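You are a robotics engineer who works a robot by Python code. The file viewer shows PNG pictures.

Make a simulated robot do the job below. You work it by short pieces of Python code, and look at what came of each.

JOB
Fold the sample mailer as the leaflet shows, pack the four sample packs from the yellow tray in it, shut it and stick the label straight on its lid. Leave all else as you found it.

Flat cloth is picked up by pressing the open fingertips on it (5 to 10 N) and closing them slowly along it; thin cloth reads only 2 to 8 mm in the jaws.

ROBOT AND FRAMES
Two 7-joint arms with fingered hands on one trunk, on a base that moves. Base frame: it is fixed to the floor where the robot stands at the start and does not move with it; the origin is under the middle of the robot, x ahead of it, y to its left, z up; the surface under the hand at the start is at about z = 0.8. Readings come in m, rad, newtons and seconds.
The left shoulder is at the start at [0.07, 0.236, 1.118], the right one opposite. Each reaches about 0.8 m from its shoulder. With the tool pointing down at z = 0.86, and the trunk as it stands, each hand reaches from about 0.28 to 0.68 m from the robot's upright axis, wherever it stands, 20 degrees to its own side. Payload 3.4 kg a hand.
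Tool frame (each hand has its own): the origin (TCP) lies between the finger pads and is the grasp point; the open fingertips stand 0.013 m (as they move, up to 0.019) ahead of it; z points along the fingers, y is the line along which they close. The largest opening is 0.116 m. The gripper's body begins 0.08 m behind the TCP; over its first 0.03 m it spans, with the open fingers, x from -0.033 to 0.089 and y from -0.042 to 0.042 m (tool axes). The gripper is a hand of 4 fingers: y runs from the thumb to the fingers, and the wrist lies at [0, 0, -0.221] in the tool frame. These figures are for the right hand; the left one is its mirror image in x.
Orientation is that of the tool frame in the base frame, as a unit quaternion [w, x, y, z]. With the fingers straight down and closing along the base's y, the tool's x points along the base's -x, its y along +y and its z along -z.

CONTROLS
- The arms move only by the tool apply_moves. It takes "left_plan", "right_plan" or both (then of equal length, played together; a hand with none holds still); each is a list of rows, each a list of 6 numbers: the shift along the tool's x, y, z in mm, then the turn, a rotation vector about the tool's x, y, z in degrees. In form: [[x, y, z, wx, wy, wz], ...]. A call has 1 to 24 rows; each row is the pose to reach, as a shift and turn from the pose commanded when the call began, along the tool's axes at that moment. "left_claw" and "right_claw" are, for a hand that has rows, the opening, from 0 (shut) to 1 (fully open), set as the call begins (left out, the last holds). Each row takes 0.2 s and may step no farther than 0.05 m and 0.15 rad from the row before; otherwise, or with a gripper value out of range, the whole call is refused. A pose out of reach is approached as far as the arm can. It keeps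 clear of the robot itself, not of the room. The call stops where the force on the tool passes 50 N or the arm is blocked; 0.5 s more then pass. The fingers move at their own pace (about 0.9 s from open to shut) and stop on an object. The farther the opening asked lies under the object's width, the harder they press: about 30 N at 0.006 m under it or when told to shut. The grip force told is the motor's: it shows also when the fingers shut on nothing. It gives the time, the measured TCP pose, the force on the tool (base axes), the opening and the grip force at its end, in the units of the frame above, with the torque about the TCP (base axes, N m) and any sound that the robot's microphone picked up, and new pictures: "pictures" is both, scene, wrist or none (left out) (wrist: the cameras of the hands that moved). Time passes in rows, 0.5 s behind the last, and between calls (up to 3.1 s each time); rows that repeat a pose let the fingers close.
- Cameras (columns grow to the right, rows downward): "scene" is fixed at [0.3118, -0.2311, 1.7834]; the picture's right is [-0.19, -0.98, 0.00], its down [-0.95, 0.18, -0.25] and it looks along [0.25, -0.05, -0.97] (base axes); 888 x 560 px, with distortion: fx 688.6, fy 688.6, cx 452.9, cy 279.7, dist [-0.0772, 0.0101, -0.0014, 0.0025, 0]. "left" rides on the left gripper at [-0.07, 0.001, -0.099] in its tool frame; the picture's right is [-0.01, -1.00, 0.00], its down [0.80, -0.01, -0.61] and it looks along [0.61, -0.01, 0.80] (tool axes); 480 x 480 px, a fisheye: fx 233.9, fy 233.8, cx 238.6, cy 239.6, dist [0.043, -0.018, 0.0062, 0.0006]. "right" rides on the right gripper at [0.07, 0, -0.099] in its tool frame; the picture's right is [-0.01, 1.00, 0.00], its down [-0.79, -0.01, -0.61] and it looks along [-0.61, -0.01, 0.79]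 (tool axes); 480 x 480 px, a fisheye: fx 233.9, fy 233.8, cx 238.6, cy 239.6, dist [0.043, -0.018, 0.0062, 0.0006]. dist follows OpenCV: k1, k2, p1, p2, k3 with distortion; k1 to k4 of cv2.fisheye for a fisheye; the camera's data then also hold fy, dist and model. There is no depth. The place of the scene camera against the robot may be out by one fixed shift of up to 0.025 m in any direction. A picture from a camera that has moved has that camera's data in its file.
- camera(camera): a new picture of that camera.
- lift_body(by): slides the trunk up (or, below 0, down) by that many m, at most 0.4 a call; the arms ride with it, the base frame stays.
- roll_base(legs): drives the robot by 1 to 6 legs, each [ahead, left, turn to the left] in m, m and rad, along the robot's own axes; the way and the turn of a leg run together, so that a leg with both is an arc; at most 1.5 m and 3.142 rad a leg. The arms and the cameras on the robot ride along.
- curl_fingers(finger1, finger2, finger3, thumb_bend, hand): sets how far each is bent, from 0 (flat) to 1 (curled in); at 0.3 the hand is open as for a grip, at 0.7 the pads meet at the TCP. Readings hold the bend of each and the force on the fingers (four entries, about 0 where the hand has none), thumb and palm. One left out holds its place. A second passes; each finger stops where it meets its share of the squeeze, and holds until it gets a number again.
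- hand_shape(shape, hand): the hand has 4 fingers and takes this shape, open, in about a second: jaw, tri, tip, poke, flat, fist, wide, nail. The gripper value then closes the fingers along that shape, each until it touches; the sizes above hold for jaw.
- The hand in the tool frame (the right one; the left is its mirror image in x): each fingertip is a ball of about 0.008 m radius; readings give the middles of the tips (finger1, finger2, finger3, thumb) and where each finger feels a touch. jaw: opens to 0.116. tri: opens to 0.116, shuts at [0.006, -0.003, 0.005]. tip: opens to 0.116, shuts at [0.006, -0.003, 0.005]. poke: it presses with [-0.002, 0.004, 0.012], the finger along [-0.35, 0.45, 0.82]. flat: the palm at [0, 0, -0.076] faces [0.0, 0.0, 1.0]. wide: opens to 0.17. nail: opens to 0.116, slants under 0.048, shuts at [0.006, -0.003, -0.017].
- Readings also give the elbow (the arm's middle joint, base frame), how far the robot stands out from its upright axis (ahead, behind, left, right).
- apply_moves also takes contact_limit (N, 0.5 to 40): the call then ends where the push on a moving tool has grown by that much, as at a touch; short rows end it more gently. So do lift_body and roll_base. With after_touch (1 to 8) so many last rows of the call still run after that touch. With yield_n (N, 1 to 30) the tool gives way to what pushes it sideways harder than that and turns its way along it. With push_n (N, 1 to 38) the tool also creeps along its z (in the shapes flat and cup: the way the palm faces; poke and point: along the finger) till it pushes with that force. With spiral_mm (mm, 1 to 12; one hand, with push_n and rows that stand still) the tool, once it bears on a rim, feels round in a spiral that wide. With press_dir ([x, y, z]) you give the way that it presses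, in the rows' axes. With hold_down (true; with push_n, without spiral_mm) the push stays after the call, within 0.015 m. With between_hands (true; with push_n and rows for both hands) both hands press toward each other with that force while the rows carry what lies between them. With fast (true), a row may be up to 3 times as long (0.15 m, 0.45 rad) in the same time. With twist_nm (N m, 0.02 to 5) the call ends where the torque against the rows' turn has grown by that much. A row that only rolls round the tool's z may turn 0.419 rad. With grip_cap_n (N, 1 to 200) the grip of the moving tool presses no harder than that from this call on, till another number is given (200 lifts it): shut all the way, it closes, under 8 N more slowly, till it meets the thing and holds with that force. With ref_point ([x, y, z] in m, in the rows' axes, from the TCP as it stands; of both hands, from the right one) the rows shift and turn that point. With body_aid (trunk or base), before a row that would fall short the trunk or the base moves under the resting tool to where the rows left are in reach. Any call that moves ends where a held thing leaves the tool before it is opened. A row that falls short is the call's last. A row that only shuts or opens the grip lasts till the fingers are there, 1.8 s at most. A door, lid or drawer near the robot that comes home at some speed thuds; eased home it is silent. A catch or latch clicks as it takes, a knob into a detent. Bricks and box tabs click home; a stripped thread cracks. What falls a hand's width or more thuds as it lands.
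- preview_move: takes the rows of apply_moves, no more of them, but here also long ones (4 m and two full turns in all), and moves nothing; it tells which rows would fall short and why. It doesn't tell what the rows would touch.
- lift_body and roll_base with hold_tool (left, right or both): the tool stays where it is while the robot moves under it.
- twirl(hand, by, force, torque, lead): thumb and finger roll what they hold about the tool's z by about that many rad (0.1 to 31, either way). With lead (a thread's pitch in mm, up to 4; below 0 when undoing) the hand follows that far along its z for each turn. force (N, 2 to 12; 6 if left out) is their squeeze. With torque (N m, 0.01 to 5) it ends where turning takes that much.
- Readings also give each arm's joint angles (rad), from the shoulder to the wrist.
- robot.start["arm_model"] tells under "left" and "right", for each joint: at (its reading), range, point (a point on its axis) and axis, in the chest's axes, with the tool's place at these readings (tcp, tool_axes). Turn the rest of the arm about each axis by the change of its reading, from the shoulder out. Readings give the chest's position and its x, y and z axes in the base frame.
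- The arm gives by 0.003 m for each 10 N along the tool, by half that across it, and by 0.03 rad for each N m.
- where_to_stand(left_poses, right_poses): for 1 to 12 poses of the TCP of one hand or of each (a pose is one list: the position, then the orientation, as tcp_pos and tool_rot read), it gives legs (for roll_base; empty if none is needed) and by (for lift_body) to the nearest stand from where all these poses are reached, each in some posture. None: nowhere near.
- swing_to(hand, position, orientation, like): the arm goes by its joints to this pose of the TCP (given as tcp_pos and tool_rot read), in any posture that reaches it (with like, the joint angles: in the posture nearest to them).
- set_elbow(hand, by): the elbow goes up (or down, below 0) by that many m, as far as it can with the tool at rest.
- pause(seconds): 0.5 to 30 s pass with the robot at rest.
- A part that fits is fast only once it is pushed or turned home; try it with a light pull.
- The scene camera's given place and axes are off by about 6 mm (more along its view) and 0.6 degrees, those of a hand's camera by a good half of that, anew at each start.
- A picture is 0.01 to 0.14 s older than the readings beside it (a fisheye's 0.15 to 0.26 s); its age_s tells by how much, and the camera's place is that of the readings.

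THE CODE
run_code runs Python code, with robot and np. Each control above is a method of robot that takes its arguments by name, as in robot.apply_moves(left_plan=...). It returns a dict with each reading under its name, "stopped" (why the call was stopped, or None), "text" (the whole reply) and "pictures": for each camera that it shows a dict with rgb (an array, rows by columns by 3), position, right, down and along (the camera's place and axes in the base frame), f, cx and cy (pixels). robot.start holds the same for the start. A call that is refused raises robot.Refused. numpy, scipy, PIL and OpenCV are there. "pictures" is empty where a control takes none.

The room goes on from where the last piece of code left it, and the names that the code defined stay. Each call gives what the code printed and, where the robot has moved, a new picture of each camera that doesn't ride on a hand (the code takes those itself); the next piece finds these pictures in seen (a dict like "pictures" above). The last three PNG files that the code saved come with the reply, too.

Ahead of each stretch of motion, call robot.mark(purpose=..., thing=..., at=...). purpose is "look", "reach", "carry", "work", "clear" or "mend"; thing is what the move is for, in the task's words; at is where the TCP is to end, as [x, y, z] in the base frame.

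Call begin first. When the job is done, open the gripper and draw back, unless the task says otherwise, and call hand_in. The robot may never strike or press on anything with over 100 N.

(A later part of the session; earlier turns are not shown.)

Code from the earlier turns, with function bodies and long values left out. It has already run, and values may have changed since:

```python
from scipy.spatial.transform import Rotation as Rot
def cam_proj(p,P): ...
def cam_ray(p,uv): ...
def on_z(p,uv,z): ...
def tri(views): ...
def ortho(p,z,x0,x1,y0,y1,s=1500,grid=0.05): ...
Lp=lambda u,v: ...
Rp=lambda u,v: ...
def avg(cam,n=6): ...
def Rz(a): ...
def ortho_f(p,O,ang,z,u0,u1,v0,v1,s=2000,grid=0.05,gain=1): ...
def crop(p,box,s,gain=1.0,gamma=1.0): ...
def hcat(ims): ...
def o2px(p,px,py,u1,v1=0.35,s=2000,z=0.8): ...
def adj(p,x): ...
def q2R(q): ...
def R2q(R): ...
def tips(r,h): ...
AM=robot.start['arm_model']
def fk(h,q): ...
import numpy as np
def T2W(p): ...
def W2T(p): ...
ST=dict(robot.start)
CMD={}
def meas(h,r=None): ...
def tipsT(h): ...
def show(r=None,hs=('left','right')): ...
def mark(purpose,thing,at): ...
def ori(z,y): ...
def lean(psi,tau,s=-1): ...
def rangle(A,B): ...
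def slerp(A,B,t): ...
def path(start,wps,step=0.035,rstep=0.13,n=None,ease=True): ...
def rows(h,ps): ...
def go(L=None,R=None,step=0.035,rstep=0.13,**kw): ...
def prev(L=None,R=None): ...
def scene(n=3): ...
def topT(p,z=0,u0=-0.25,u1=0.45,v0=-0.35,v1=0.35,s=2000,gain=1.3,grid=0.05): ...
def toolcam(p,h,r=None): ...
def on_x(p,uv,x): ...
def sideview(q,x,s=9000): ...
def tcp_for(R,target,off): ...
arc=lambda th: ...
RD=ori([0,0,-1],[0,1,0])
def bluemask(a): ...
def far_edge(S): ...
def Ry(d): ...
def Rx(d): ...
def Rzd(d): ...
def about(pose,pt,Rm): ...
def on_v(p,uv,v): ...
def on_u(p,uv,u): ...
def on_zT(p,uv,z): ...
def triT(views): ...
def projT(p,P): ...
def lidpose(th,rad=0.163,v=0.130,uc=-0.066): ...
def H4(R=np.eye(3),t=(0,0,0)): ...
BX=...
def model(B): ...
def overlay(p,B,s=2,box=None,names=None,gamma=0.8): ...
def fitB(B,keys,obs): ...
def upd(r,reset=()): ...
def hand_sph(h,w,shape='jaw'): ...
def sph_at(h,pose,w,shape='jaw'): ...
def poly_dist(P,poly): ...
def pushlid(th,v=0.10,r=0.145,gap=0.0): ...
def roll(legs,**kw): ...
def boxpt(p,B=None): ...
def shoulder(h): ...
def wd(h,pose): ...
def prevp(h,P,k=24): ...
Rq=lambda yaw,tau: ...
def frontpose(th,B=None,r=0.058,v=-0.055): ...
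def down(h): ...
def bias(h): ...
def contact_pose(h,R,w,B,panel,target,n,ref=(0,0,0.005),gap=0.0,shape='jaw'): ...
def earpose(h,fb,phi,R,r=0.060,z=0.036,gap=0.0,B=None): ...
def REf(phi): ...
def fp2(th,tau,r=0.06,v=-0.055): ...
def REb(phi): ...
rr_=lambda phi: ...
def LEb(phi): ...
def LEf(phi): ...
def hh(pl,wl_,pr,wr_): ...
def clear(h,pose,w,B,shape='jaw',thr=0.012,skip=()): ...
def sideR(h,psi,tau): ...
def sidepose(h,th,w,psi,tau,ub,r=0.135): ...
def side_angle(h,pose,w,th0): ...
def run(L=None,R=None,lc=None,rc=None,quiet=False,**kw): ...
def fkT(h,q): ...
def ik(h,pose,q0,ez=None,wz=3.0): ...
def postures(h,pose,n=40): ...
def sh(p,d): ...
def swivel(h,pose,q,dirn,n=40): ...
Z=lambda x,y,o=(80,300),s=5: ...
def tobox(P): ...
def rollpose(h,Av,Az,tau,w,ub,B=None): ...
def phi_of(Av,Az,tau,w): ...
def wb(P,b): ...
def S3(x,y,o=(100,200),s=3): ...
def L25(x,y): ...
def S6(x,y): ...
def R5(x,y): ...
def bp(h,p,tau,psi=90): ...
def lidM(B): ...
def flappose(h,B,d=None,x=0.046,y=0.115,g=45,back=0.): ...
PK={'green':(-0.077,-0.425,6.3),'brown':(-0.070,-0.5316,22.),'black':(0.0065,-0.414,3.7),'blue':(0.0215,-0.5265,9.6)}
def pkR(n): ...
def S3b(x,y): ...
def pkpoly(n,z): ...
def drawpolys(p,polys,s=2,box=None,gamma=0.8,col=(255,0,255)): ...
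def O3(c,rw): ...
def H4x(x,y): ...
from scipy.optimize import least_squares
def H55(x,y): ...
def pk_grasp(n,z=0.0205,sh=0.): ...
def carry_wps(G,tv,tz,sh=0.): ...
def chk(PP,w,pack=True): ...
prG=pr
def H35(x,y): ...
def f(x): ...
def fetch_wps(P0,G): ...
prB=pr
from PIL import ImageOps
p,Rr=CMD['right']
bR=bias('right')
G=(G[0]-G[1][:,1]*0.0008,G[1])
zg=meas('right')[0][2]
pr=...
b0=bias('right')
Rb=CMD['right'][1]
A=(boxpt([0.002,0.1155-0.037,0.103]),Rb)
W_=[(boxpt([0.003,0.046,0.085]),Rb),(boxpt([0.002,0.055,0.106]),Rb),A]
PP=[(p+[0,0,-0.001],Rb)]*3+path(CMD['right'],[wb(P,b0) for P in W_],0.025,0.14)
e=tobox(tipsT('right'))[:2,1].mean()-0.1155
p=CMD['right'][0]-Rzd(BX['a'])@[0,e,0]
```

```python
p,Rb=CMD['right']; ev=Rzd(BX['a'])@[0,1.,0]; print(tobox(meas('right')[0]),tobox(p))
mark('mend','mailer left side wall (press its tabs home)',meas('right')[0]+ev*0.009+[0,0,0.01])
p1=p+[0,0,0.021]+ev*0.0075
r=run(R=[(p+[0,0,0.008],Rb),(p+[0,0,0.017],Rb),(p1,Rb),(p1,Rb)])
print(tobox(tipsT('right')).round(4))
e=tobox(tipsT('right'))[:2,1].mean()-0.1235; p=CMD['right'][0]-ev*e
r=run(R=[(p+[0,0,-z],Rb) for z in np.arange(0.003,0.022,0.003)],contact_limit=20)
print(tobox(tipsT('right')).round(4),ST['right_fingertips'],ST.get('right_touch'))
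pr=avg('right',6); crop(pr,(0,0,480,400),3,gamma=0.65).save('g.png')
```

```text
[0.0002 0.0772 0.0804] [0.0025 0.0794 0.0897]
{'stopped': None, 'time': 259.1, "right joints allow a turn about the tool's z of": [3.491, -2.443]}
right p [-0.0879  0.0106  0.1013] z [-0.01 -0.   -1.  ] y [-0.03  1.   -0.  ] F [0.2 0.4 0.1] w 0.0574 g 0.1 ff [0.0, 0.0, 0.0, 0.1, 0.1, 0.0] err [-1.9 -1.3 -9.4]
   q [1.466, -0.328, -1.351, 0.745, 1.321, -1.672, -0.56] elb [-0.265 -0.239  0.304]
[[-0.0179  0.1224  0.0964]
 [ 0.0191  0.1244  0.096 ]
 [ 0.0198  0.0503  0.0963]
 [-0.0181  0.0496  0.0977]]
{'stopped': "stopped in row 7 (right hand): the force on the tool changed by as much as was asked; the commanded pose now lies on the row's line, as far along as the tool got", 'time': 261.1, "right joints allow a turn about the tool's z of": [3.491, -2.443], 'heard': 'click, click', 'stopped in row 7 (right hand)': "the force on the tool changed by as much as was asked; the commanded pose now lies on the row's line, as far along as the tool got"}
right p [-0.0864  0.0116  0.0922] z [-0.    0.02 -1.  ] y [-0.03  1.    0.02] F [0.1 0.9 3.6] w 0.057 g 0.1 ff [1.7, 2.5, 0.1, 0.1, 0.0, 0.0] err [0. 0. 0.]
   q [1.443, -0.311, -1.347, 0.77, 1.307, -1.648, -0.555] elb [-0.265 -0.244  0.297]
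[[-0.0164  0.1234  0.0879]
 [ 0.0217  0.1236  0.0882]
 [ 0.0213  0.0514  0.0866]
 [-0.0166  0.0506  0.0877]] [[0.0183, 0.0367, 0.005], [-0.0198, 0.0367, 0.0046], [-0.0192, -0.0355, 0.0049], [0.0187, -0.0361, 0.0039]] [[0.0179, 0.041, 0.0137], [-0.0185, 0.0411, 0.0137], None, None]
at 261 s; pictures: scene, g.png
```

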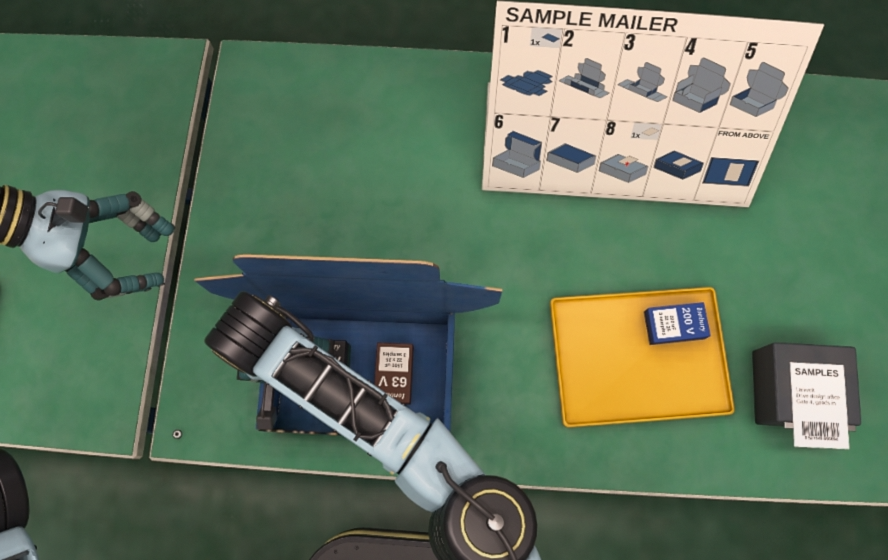

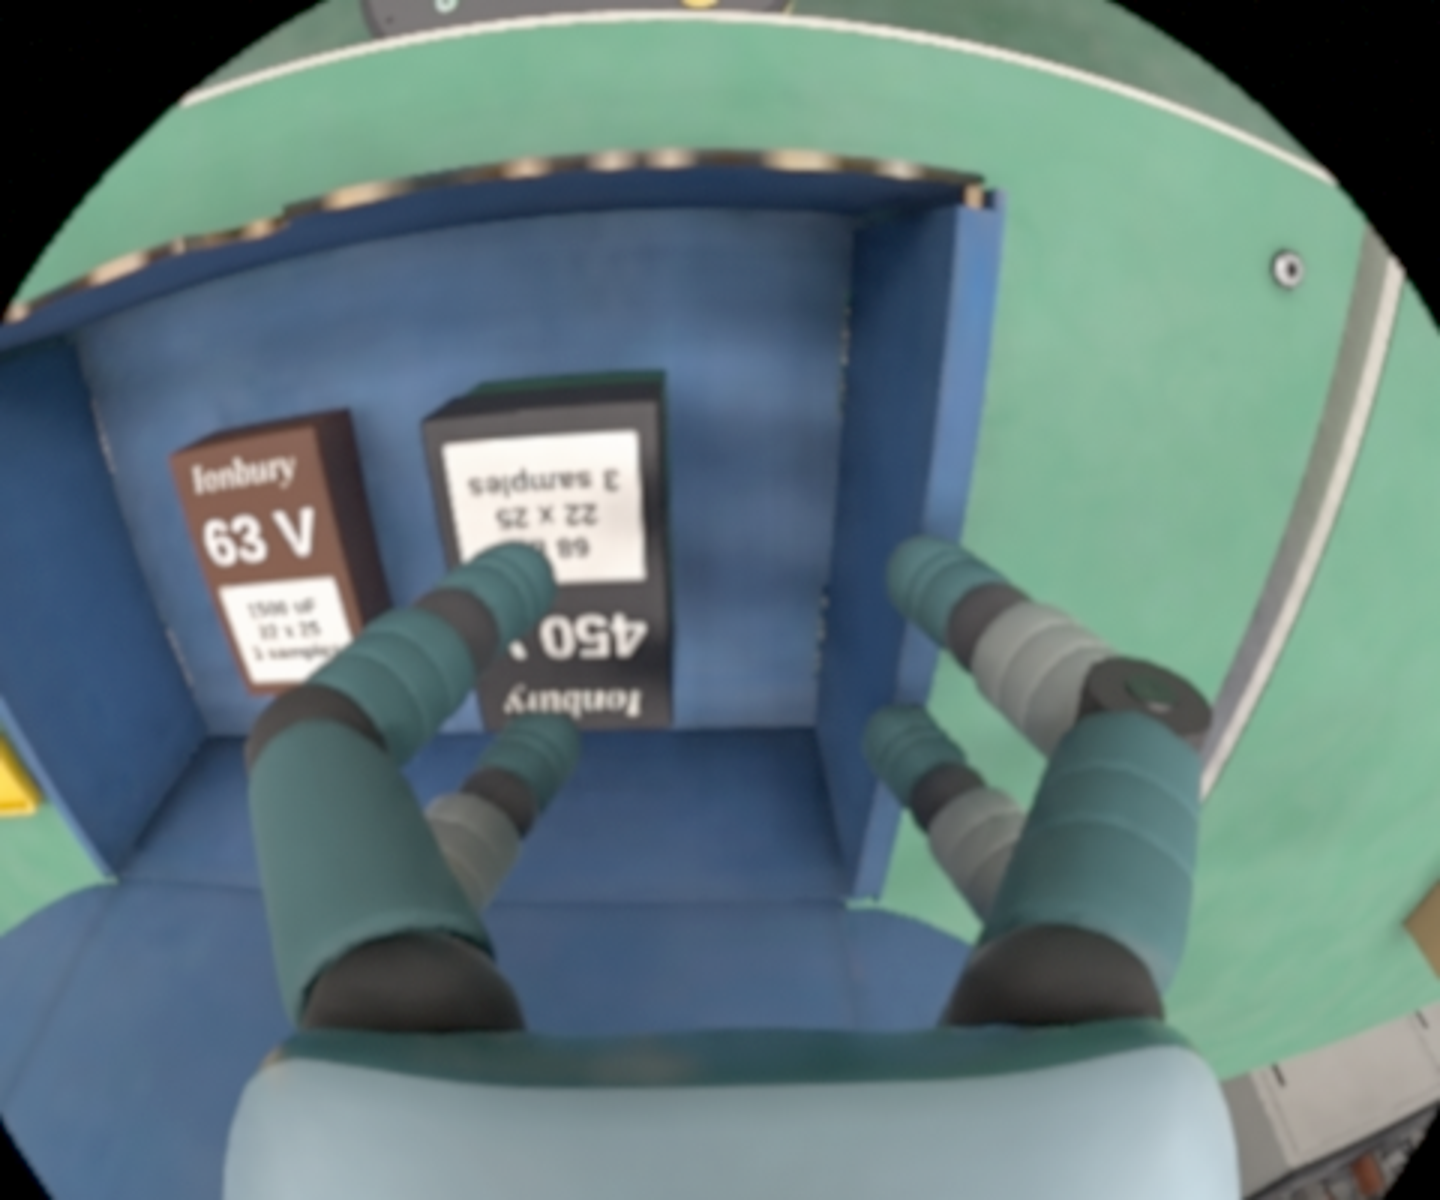

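```python
BX['v']+=0.003
G=pk_grasp('blue',0.0205); P0=meas('right'); Rb=P0[1]; a=G[0]; mid=boxpt([-0.012,-0.17,0.115])
W_=[(P0[0]+[0,-0.004,0.016],Rb),(boxpt([-0.003,0.0,0.118]),Rb),(mid,slerp(G[1],Rb,0.75)),(np.array([-0.055,-0.38,0.10]),slerp(G[1],Rb,0.3)),(a+[-0.003,0.005,0.045],G[1]),(a+[0,0,0.018],G[1])]
print(chk(path(P0,W_,0.02,0.1),0.058,False))
PP=path(CMD['right'],[wb(P,np.array([0,0.001,0.001])) for P in W_],0.045,0.14); print(len(PP)); prevp('right',PP)
mark('reach','blue sample pack',G[0])
r=run(R=PP)
print(meas('right')[0]-W_[-1][0])
pr=avg('right',6)
drawpolys(pr,[pkpoly('blue',0.0215)],3,(0,0,480,380)).save('g.png')
```

```text
{'ebL': 18, 'efL': 19, 'sL': 13, 's1L': 10, 's2L': 10}
16
every row is in reach
{'stopped': None, 'time': 265.4, "right joints allow a turn about the tool's z of": [3.142, -2.793]}
right p [ 0.0208 -0.5266  0.0496] z [-0.   -0.02 -1.  ] y [ 0.99  0.17 -0.01] F [-0.2 -0.8  0.3] w 0.0574 g 0.0 ff [0.0, 0.1, 0.0, 0.1, 0.1, 0.0] err [ 1.2 -2.6 10.1]
   q [1.351, 0.658, -1.229, 0.71, 1.281, -1.571, -0.154] elb [-0.289 -0.5    0.283]
[ 0.0012 -0.0016  0.0111]
at 265 s; pictures: scene, g.png
```

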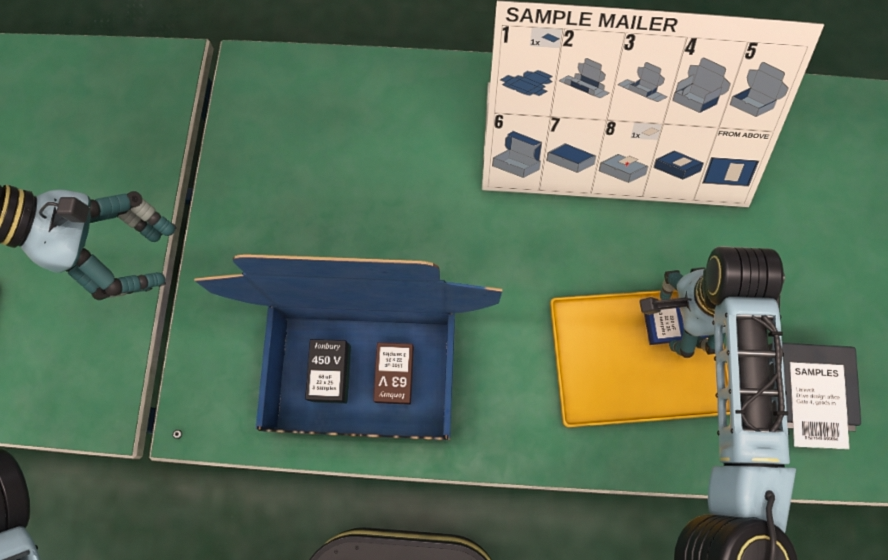

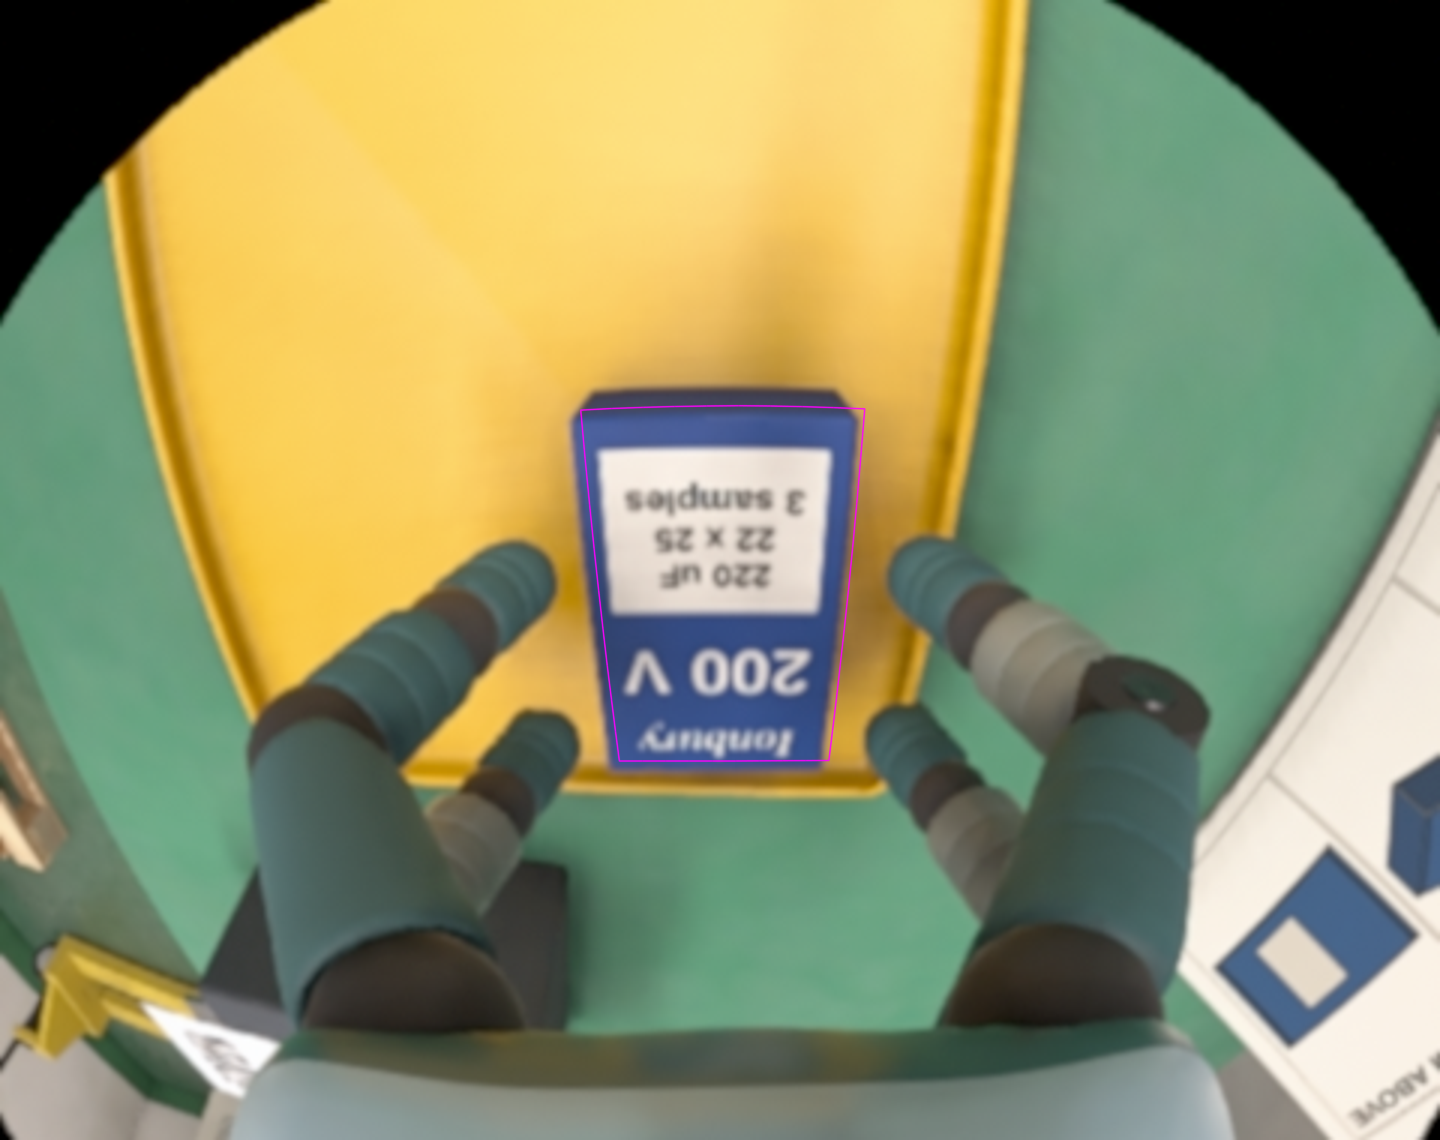

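```python
def rbias(h): return CMD[h][1]@meas(h)[1].T
bR=bias('right'); G=pk_grasp('blue',0.0205,0.002); G=(G[0]-G[1][:,1]*0.0018,G[1])
r=go(R=[wb(G,bR)],step=0.008,contact_limit=5)
r=run(R=[CMD['right']]*3,rc=0,grip_cap_n=12)
print(tipsT('right').round(4),ST.get('right_touch'))
zg=meas('right')[0][2]
if 0.04<ST['right_gripper_width']<0.056:
    W_=carry_wps(G,-0.0458,zg+0.0232,-0.001); print(chk(path(G,W_,0.02,0.1),0.05))
    mark('carry','blue sample pack',W_[-1][0])
    bB=bias('right')+[0.0025,0,0.001]
    PP=path(CMD['right'],[wb(P,bias('right') if i<2 else bB) for i,P in enumerate(W_)],0.04,0.14); print(len(PP))
    r=run(R=PP)
    print(tobox(meas('right')[0]).round(4),zg)
    pr=avg('right',8)
    crop(pr,(0,0,480,400),3.5,gamma=0.65).save('g.png')
```

```text
{'stopped': None, 'time': 267.0, "right joints allow a turn about the tool's z of": [3.142, -2.793]}
right p [ 0.0191 -0.5262  0.0203] z [-0.   -0.02 -1.  ] y [ 0.99  0.17 -0.01] F [ 0.2  0.8 -0.2] w 0.0574 g 0.1 ff [0.0, 0.0, 0.1, 0.1, 0.1, 0.0] err [ 2.  -1.6  9.9]
   q [1.299, 0.646, -1.223, 0.686, 1.274, -1.517, -0.164] elb [-0.288 -0.493  0.267]
{'stopped': None, 'time': 268.0, "right joints allow a turn about the tool's z of": [3.142, -2.793]}
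right p [ 0.019  -0.5265  0.02  ] z [-0.   -0.02 -1.  ] y [ 0.99  0.17 -0.01] F [-0.3  0.  -0.7] w 0.0467 g 11.4 ff [9.8, 9.8, 9.5, 0.1, 10.0, 0.1] err [ 2.  -1.8  9.6]
   q [1.299, 0.646, -1.223, 0.688, 1.274, -1.515, -0.164] elb [-0.288 -0.493  0.267]
[[ 0.0481 -0.5028  0.0157]
 [ 0.0531 -0.5402  0.0164]
 [-0.0066 -0.55    0.0163]
 [-0.0134 -0.5127  0.0154]] [[0.0192, 0.0269, 0.0042], [-0.0185, 0.0268, 0.0032], [-0.0193, -0.0245, 0.0041], [0.019, -0.0243, 0.0043]]
{'table': 19, 'ebR': 15, 'sR': 18, 's1R': 11, 's2R': 11, 'efR': 17}
15
{'stopped': None, 'time': 271.6, "right joints allow a turn about the tool's z of": [3.665, -2.443]}
right p [-0.084  -0.1114  0.0412] z [ 0.01 -0.01 -1.  ] y [-0.03  1.   -0.01] F [-0.2 -0.3 13.7] w 0.0463 g 12.0 ff [10.7, 12.1, 11.8, 0.1, 11.5, 0.1] err [-3.   4.6  6.6]
   q [1.304, 0.157, -1.389, 1.293, 1.267, -1.637, -0.508] elb [-0.25  -0.369  0.254]
[ 0.0007 -0.0393  0.0412] 0.019999999999999907
at 272 s; pictures: scene, g.png
```

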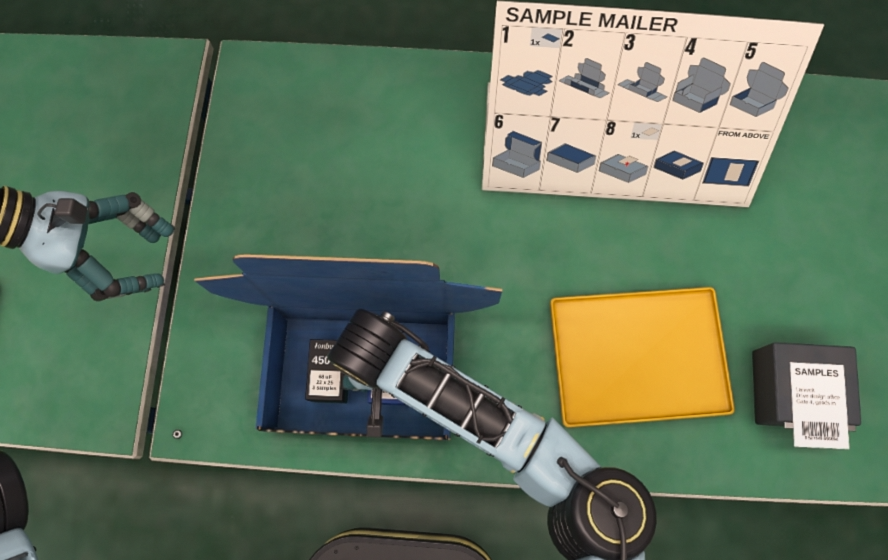

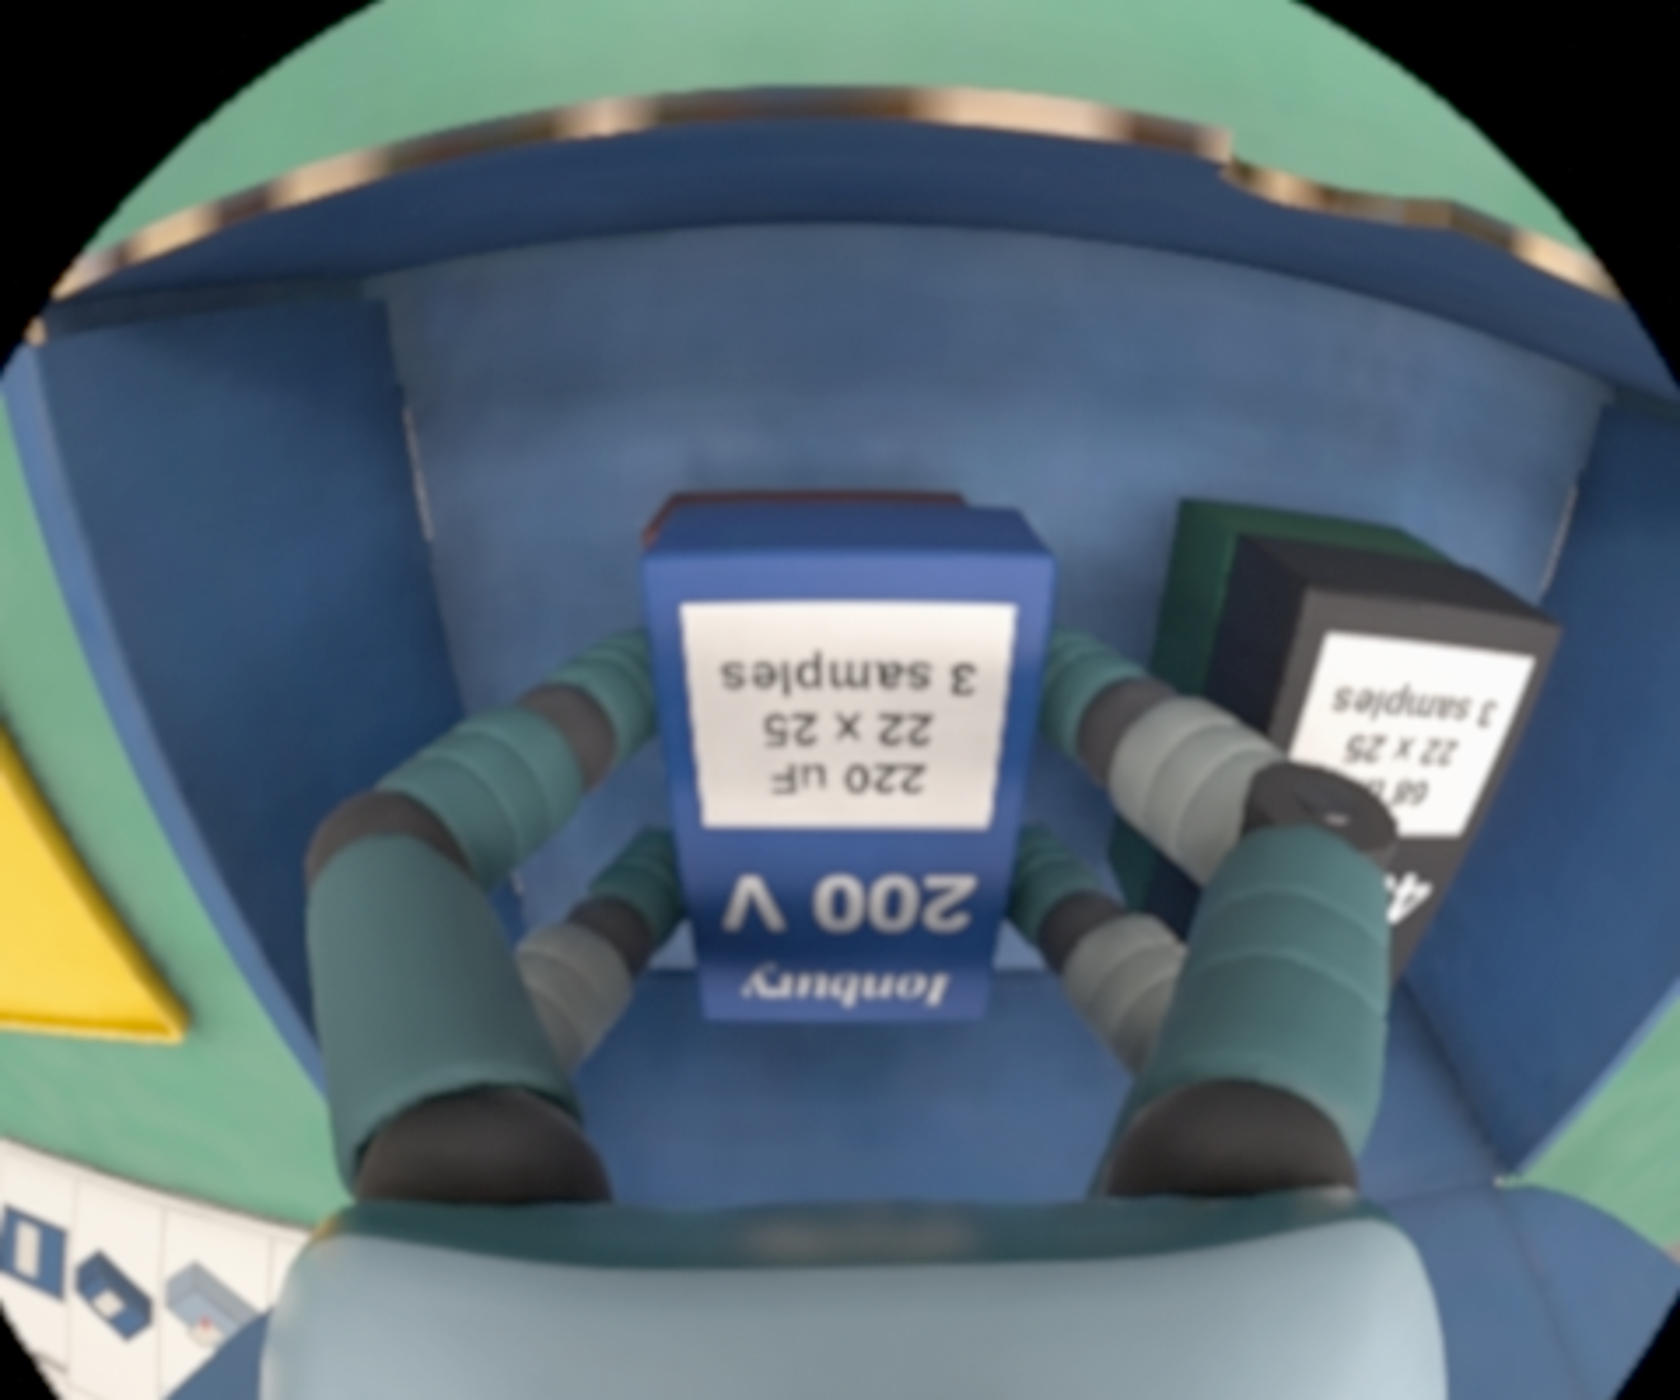

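```python
prC=avg('right',10)
hcat([crop(prB,(440,115,480,200),10,gamma=0.55),crop(prC,(425,115,465,200),10,gamma=0.55),ImageOps.mirror(crop(prG,(0,130,40,215),10,gamma=0.55)),ImageOps.mirror(crop(prC,(100,95,140,180),10,gamma=0.55))]).save('g.png')
ps=scene(6)
obs=None
overlay(ps,BX,4,(180,230,520,460),gamma=0.7).save('h.png')
for h in('left','right'):
    q=np.array(ST[h+'_joint angles']); print(h,shoulder(h))
    seq=[flappose(h,BX,0,back=0.05)]+[flappose(h,dict(BX),d) for d in(0,30,60,97)]+[flappose(h,dict(BX,lid=l),97) for l in(15,30,47)]
    if h=='right':
        P0=(boxpt([0,-0.04,0.12]),RD)
        for P in path(meas(h),[P0,(boxpt([-0.02,-0.19,0.22]),slerp(RD,seq[0][1],0.6)),seq[0]],0.05,0.2): q,e,el=ik(h,P,q)
    for P in seq:
        q,e,el=ik(h,P,q); print('  ',wd(h,P),e,q.round(2),el.round(2),(P[0]-0.221*P[1][:,2]).round(3))
```

```text
left [-0.5148  0.1222  0.3229]
   0.538 0.0 [ 1.33  0.72 -0.79  0.96 -1.3   1.77 -2.79] [-0.3   0.29  0.29] [-0.007  0.288  0.389]
   0.525 0.0 [ 1.24  0.71 -0.8   1.07 -1.31  1.66 -2.75] [-0.3   0.28  0.27] [-0.007  0.252  0.353]
   0.42 0.0 [ 1.    1.03 -0.74  1.72 -1.46  1.23 -2.04] [-0.37  0.35  0.26] [-0.108  0.222  0.355]
   0.337 0.0 [ 0.93  1.06 -0.73  2.11 -2.    1.23 -1.16] [-0.38  0.35  0.25] [-0.181  0.145  0.356]
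   0.331 0.0 [ 1.07  0.68 -0.94  2.13 -2.55  1.81 -0.41] [-0.31  0.27  0.23] [-0.203  0.017  0.356]
   0.271 0.0 [ 1.05  0.83 -1.18  2.37 -2.86  1.7  -0.17] [-0.33  0.31  0.23] [-0.267  0.015  0.296]
   0.25 0.0 [ 2.09  0.5  -2.46  2.45 -2.86  1.64  0.86] [-0.29  0.24  0.43] [-0.314  0.014  0.22 ]
   0.286 2.28 [ 1.9   0.15 -2.57  2.31 -2.86  2.01  1.18] [-0.25  0.14  0.39] [-0.342  0.013  0.123]
right [-0.5175 -0.35    0.3238]
   0.541 0.0 [ 1.38  0.54 -0.88  0.93  1.84 -1.69  0.41] [-0.27 -0.47  0.3 ] [ 0.014 -0.426  0.389]
   0.533 0.0 [ 1.3   0.51 -0.9   1.01  1.81 -1.59  0.44] [-0.27 -0.47  0.28] [ 0.013 -0.391  0.353]
   0.429 0.0 [ 1.11  0.79 -0.85  1.68  1.55 -1.23  1.21] [-0.32 -0.53  0.25] [-0.09  -0.367  0.355]
   0.356 0.0 [ 1.05  0.76 -0.87  2.02  0.99 -1.32  2.06] [-0.33 -0.52  0.23] [-0.167 -0.294  0.356]
   0.37 0.0 [ 1.15  0.4  -1.05  1.96  0.52 -1.83  2.76] [-0.27 -0.44  0.23] [-0.197 -0.168  0.356]
   0.314 0.0 [ 1.06  0.51 -1.22  2.2   0.18 -1.78  2.93] [-0.29 -0.46  0.21] [-0.262 -0.17   0.296]
   0.294 0.0 [ 0.86  0.55 -1.36  2.28 -0.33 -1.71  3.  ] [-0.33 -0.47  0.17] [-0.309 -0.171  0.22 ]
   0.324 0.0 [ 0.25  0.48 -1.14  2.16 -1.08 -1.31  3.  ] [-0.44 -0.45  0.08] [-0.336 -0.172  0.123]
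at 272 s; pictures: g.png, h.png
```

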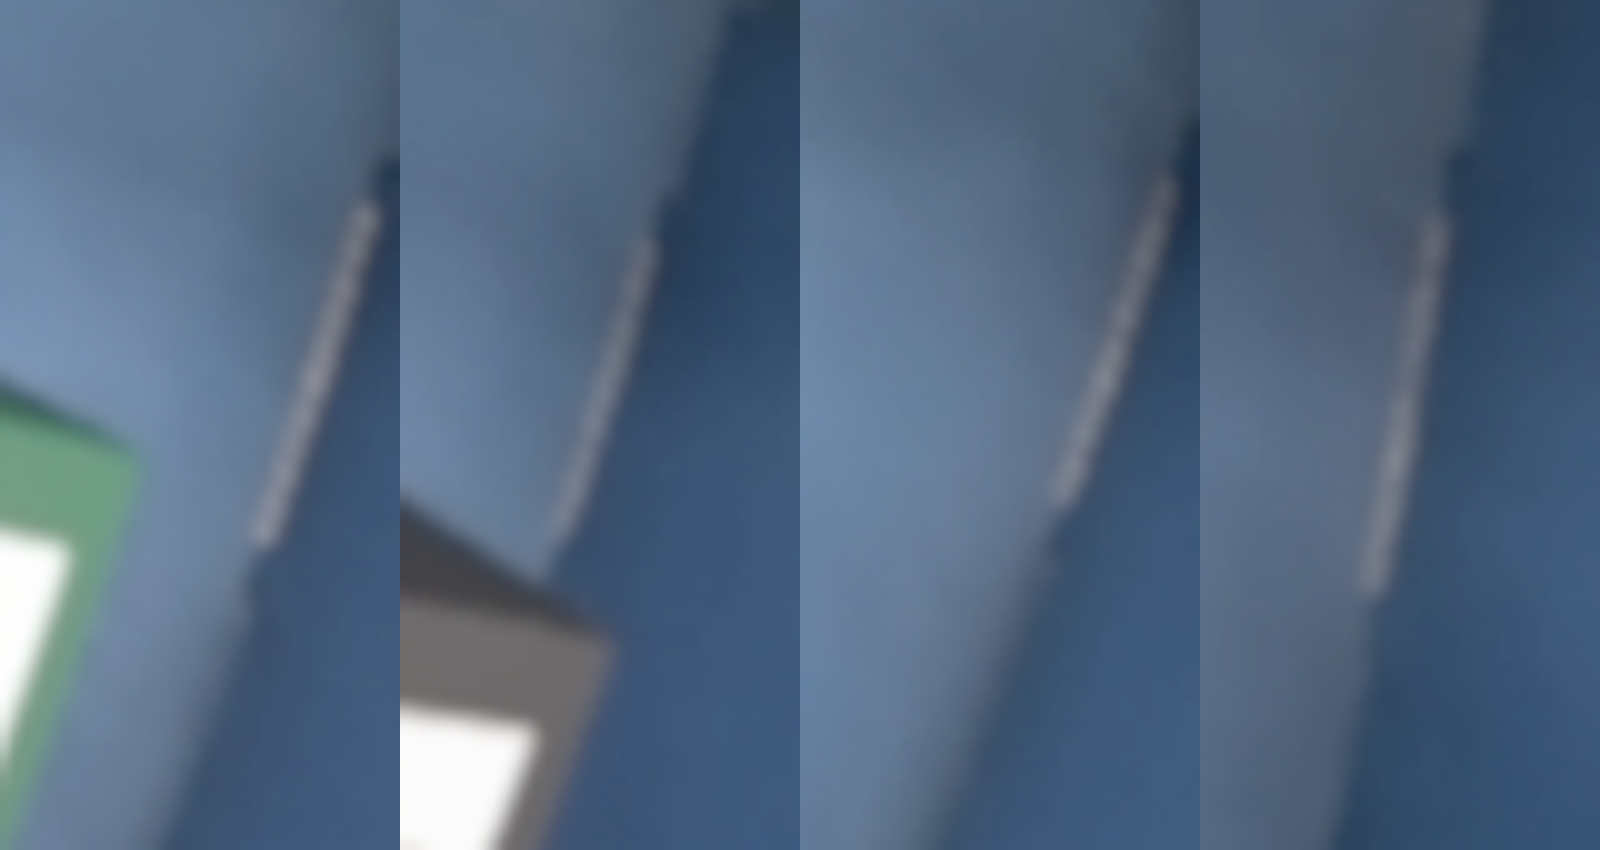

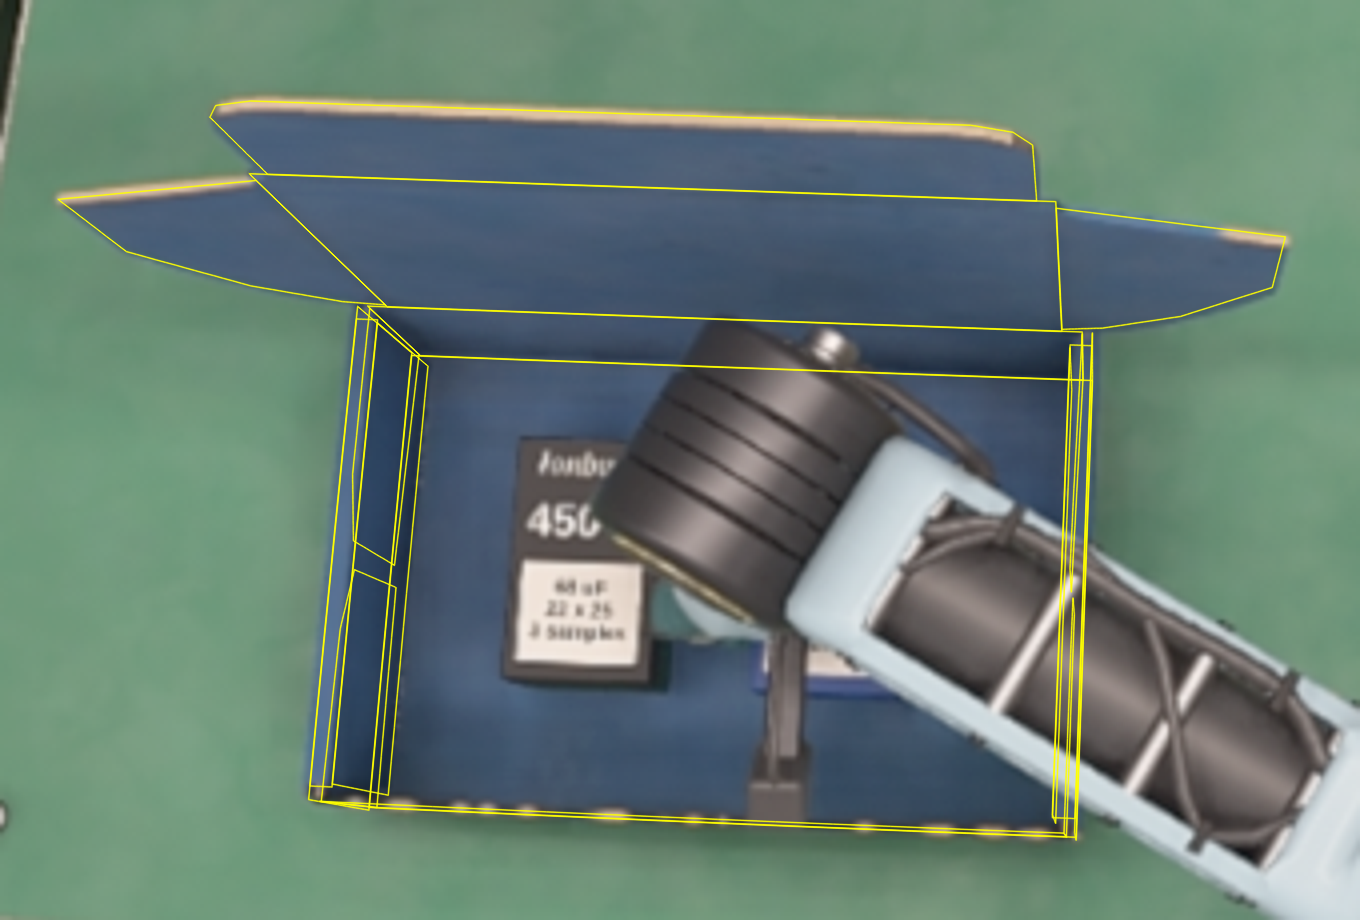

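```python
def fp(h,B,d,g=45,sig=0,back=0.,x=0.046,y=0.115):
    P=flappose(h,B,d,x,y,g,0.); s=1 if h=='left' else -1
    c=P[0]+P[1][:,2]*0.003; R=P[1]@Rx(s*sig)
    return (c-R[:,2]*(0.003+back),R)
def ikm(h,pose,q0):
    lo,hi=np.array(AM[h]['range']).T
    def f(q):
        p,R,pts=fkT(h,q); m=np.minimum(q-lo,hi-q)
        return np.r_[(p-pose[0])*100,Rot.from_matrix(R.T@pose[1]).as_rotvec()*20,(q-q0)*0.05,np.maximum(0.3-m,0)*0.4]
    s=least_squares(f,np.clip(q0,lo+1e-3,hi-1e-3),bounds=(lo,hi)); q=s.x
    return q,round(float(np.linalg.norm(s.fun[:6])),2),fkT(h,q)[2][3],round(float(np.minimum(q-lo,hi-q).min()),2)
P=fp('left',dict(BX,lid=45),97,45,25); print(P[1][:,2],P[0]-0.221*P[1][:,2]); P=fp('right',dict(BX,lid=45),97,45,25); print(P[1][:,2],P[0]-0.221*P[1][:,2])
q0={'left':np.array([1.24,0.71,-0.8,1.07,-1.31,1.66,-2.75]),'right':np.array([1.3,0.51,-0.9,1.01,1.81,-1.59,0.44])}
for g,sg,db in((45,25,0),(45,25,0.04),(35,25,0),(35,25,0.04),(45,15,0.04)):
    B0=dict(BX,u=BX['u']+db)
    for h in('left','right'):
        q=q0[h]; o=[]
        for d,l,s_ in[(0,0,0),(25,0,2),(50,0,5),(75,0,9),(96,3,12),(96,12,16),(96,22,20),(96,33,23),(96,45,25)]:
            P=fp(h,dict(B0,lid=l),d,g,s_*sg/25); q,e,el,m=ikm(h,P,q); o.append((e,m))
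        print(g,sg,db,h,[m if e<0.1 else 'X' for e,m in o],q.round(2),el.round(2),wd(h,P),wd(h,fp(h,B0,0,g,0,0.04)))
```

```text
[ 0.9496 -0.3129  0.0188] [-0.3301  0.109   0.1265]
[ 0.8804 -0.4713 -0.0529] [-0.3078 -0.0792  0.1426]
45 25 0 left [0.26, 0.62, 0.57, 0.37, 0.26, 0.1, 'X', 0.01, 0.13] [-0.52  0.18 -0.09  2.38 -2.55  0.28 -1.95] [-0.62  0.17  0.08] 0.27 0.535
45 25 0 right [0.42, 0.76, 0.52, 0.33, 0.0, 'X', 0.24, 0.3, 0.2] [ 0.06 -0.04 -0.93  1.89 -1.44 -1.44  2.8 ] [-0.48 -0.32  0.05] 0.385 0.539
45 25 0.04 left [0.08, 0.6, 0.76, 0.54, 0.37, 0.25, 'X', 0.08, 0.25] [-0.36  0.16 -0.09  2.26 -2.55  0.34 -1.94] [-0.58  0.16  0.06] 0.299 0.573
45 25 0.04 right [0.36, 0.74, 0.7, 0.42, 0.12, 0.05, 0.26, 0.32, 0.19] [ 0.13 -0.1  -0.84  1.78 -1.41 -1.36  2.81] [-0.46 -0.3   0.06] 0.408 0.578
35 25 0 left [0.3, 0.53, 0.65, 0.5, 0.38, 0.19, 0.04, 'X', 0.05] [-0.48 -0.   -0.02  2.46 -2.59  0.64 -1.94] [-0.62  0.12  0.07] 0.248 0.531
35 25 0 right [0.37, 0.6, 0.58, 0.3, 0.07, 'X', 'X', 0.25, 0.32] [ 0.24  0.03 -1.02  1.96 -1.14 -1.68  2.66] [-0.44 -0.34  0.06] 0.37 0.539
35 25 0.04 left [0.14, 0.51, 0.65, 0.63, 0.53, 0.35, 0.2, 0.0, 0.17] [-0.31 -0.01 -0.01  2.34 -2.61  0.69 -1.92] [-0.57  0.12  0.05] 0.28 0.57
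35 25 0.04 right [0.34, 0.6, 0.62, 0.37, 0.17, 0.04, 0.0, 0.24, 0.3] [ 0.37  0.03 -0.99  1.85 -1.03 -1.67  2.7 ] [-0.4  -0.34  0.07] 0.394 0.578
45 15 0.04 left [0.08, 0.61, 0.73, 0.52, 0.3, 0.23, 'X', 'X', 'X'] [ 2.05  0.18 -2.57  2.3  -2.86  1.74  1.1 ] [-0.26  0.15  0.43] 0.293 0.573
45 15 0.04 right [0.36, 0.73, 0.72, 0.48, 0.19, 0.14, 0.26, 0.3, 0.22] [ 0.07  0.03 -0.83  1.93 -1.3  -1.21  2.78] [-0.48 -0.34  0.05] 0.377 0.578
at 272 s; pictures: none, as the robot has not moved
```

```python
p=scene(3); overlay(p,BX,3,(250,130,640,560)).save('a.png')
print(AM['left']['range'],AM['right']['range'])
```

```text
[[-1.15192, 2.96706], [-0.40143, 2.56563], [-2.56563, 2.56563], [0.03491, 2.51327], [-2.86234, 2.86234], [-2.00713, 2.00713], [-3.00197, 3.00197]] [[-1.15192, 2.96706], [-0.40143, 2.56563], [-2.56563, 2.56563], [0.03491, 2.51327], [-2.86234, 2.86234], [-2.00713, 2.00713], [-3.00197, 3.00197]]
at 272 s; pictures: a.png
```

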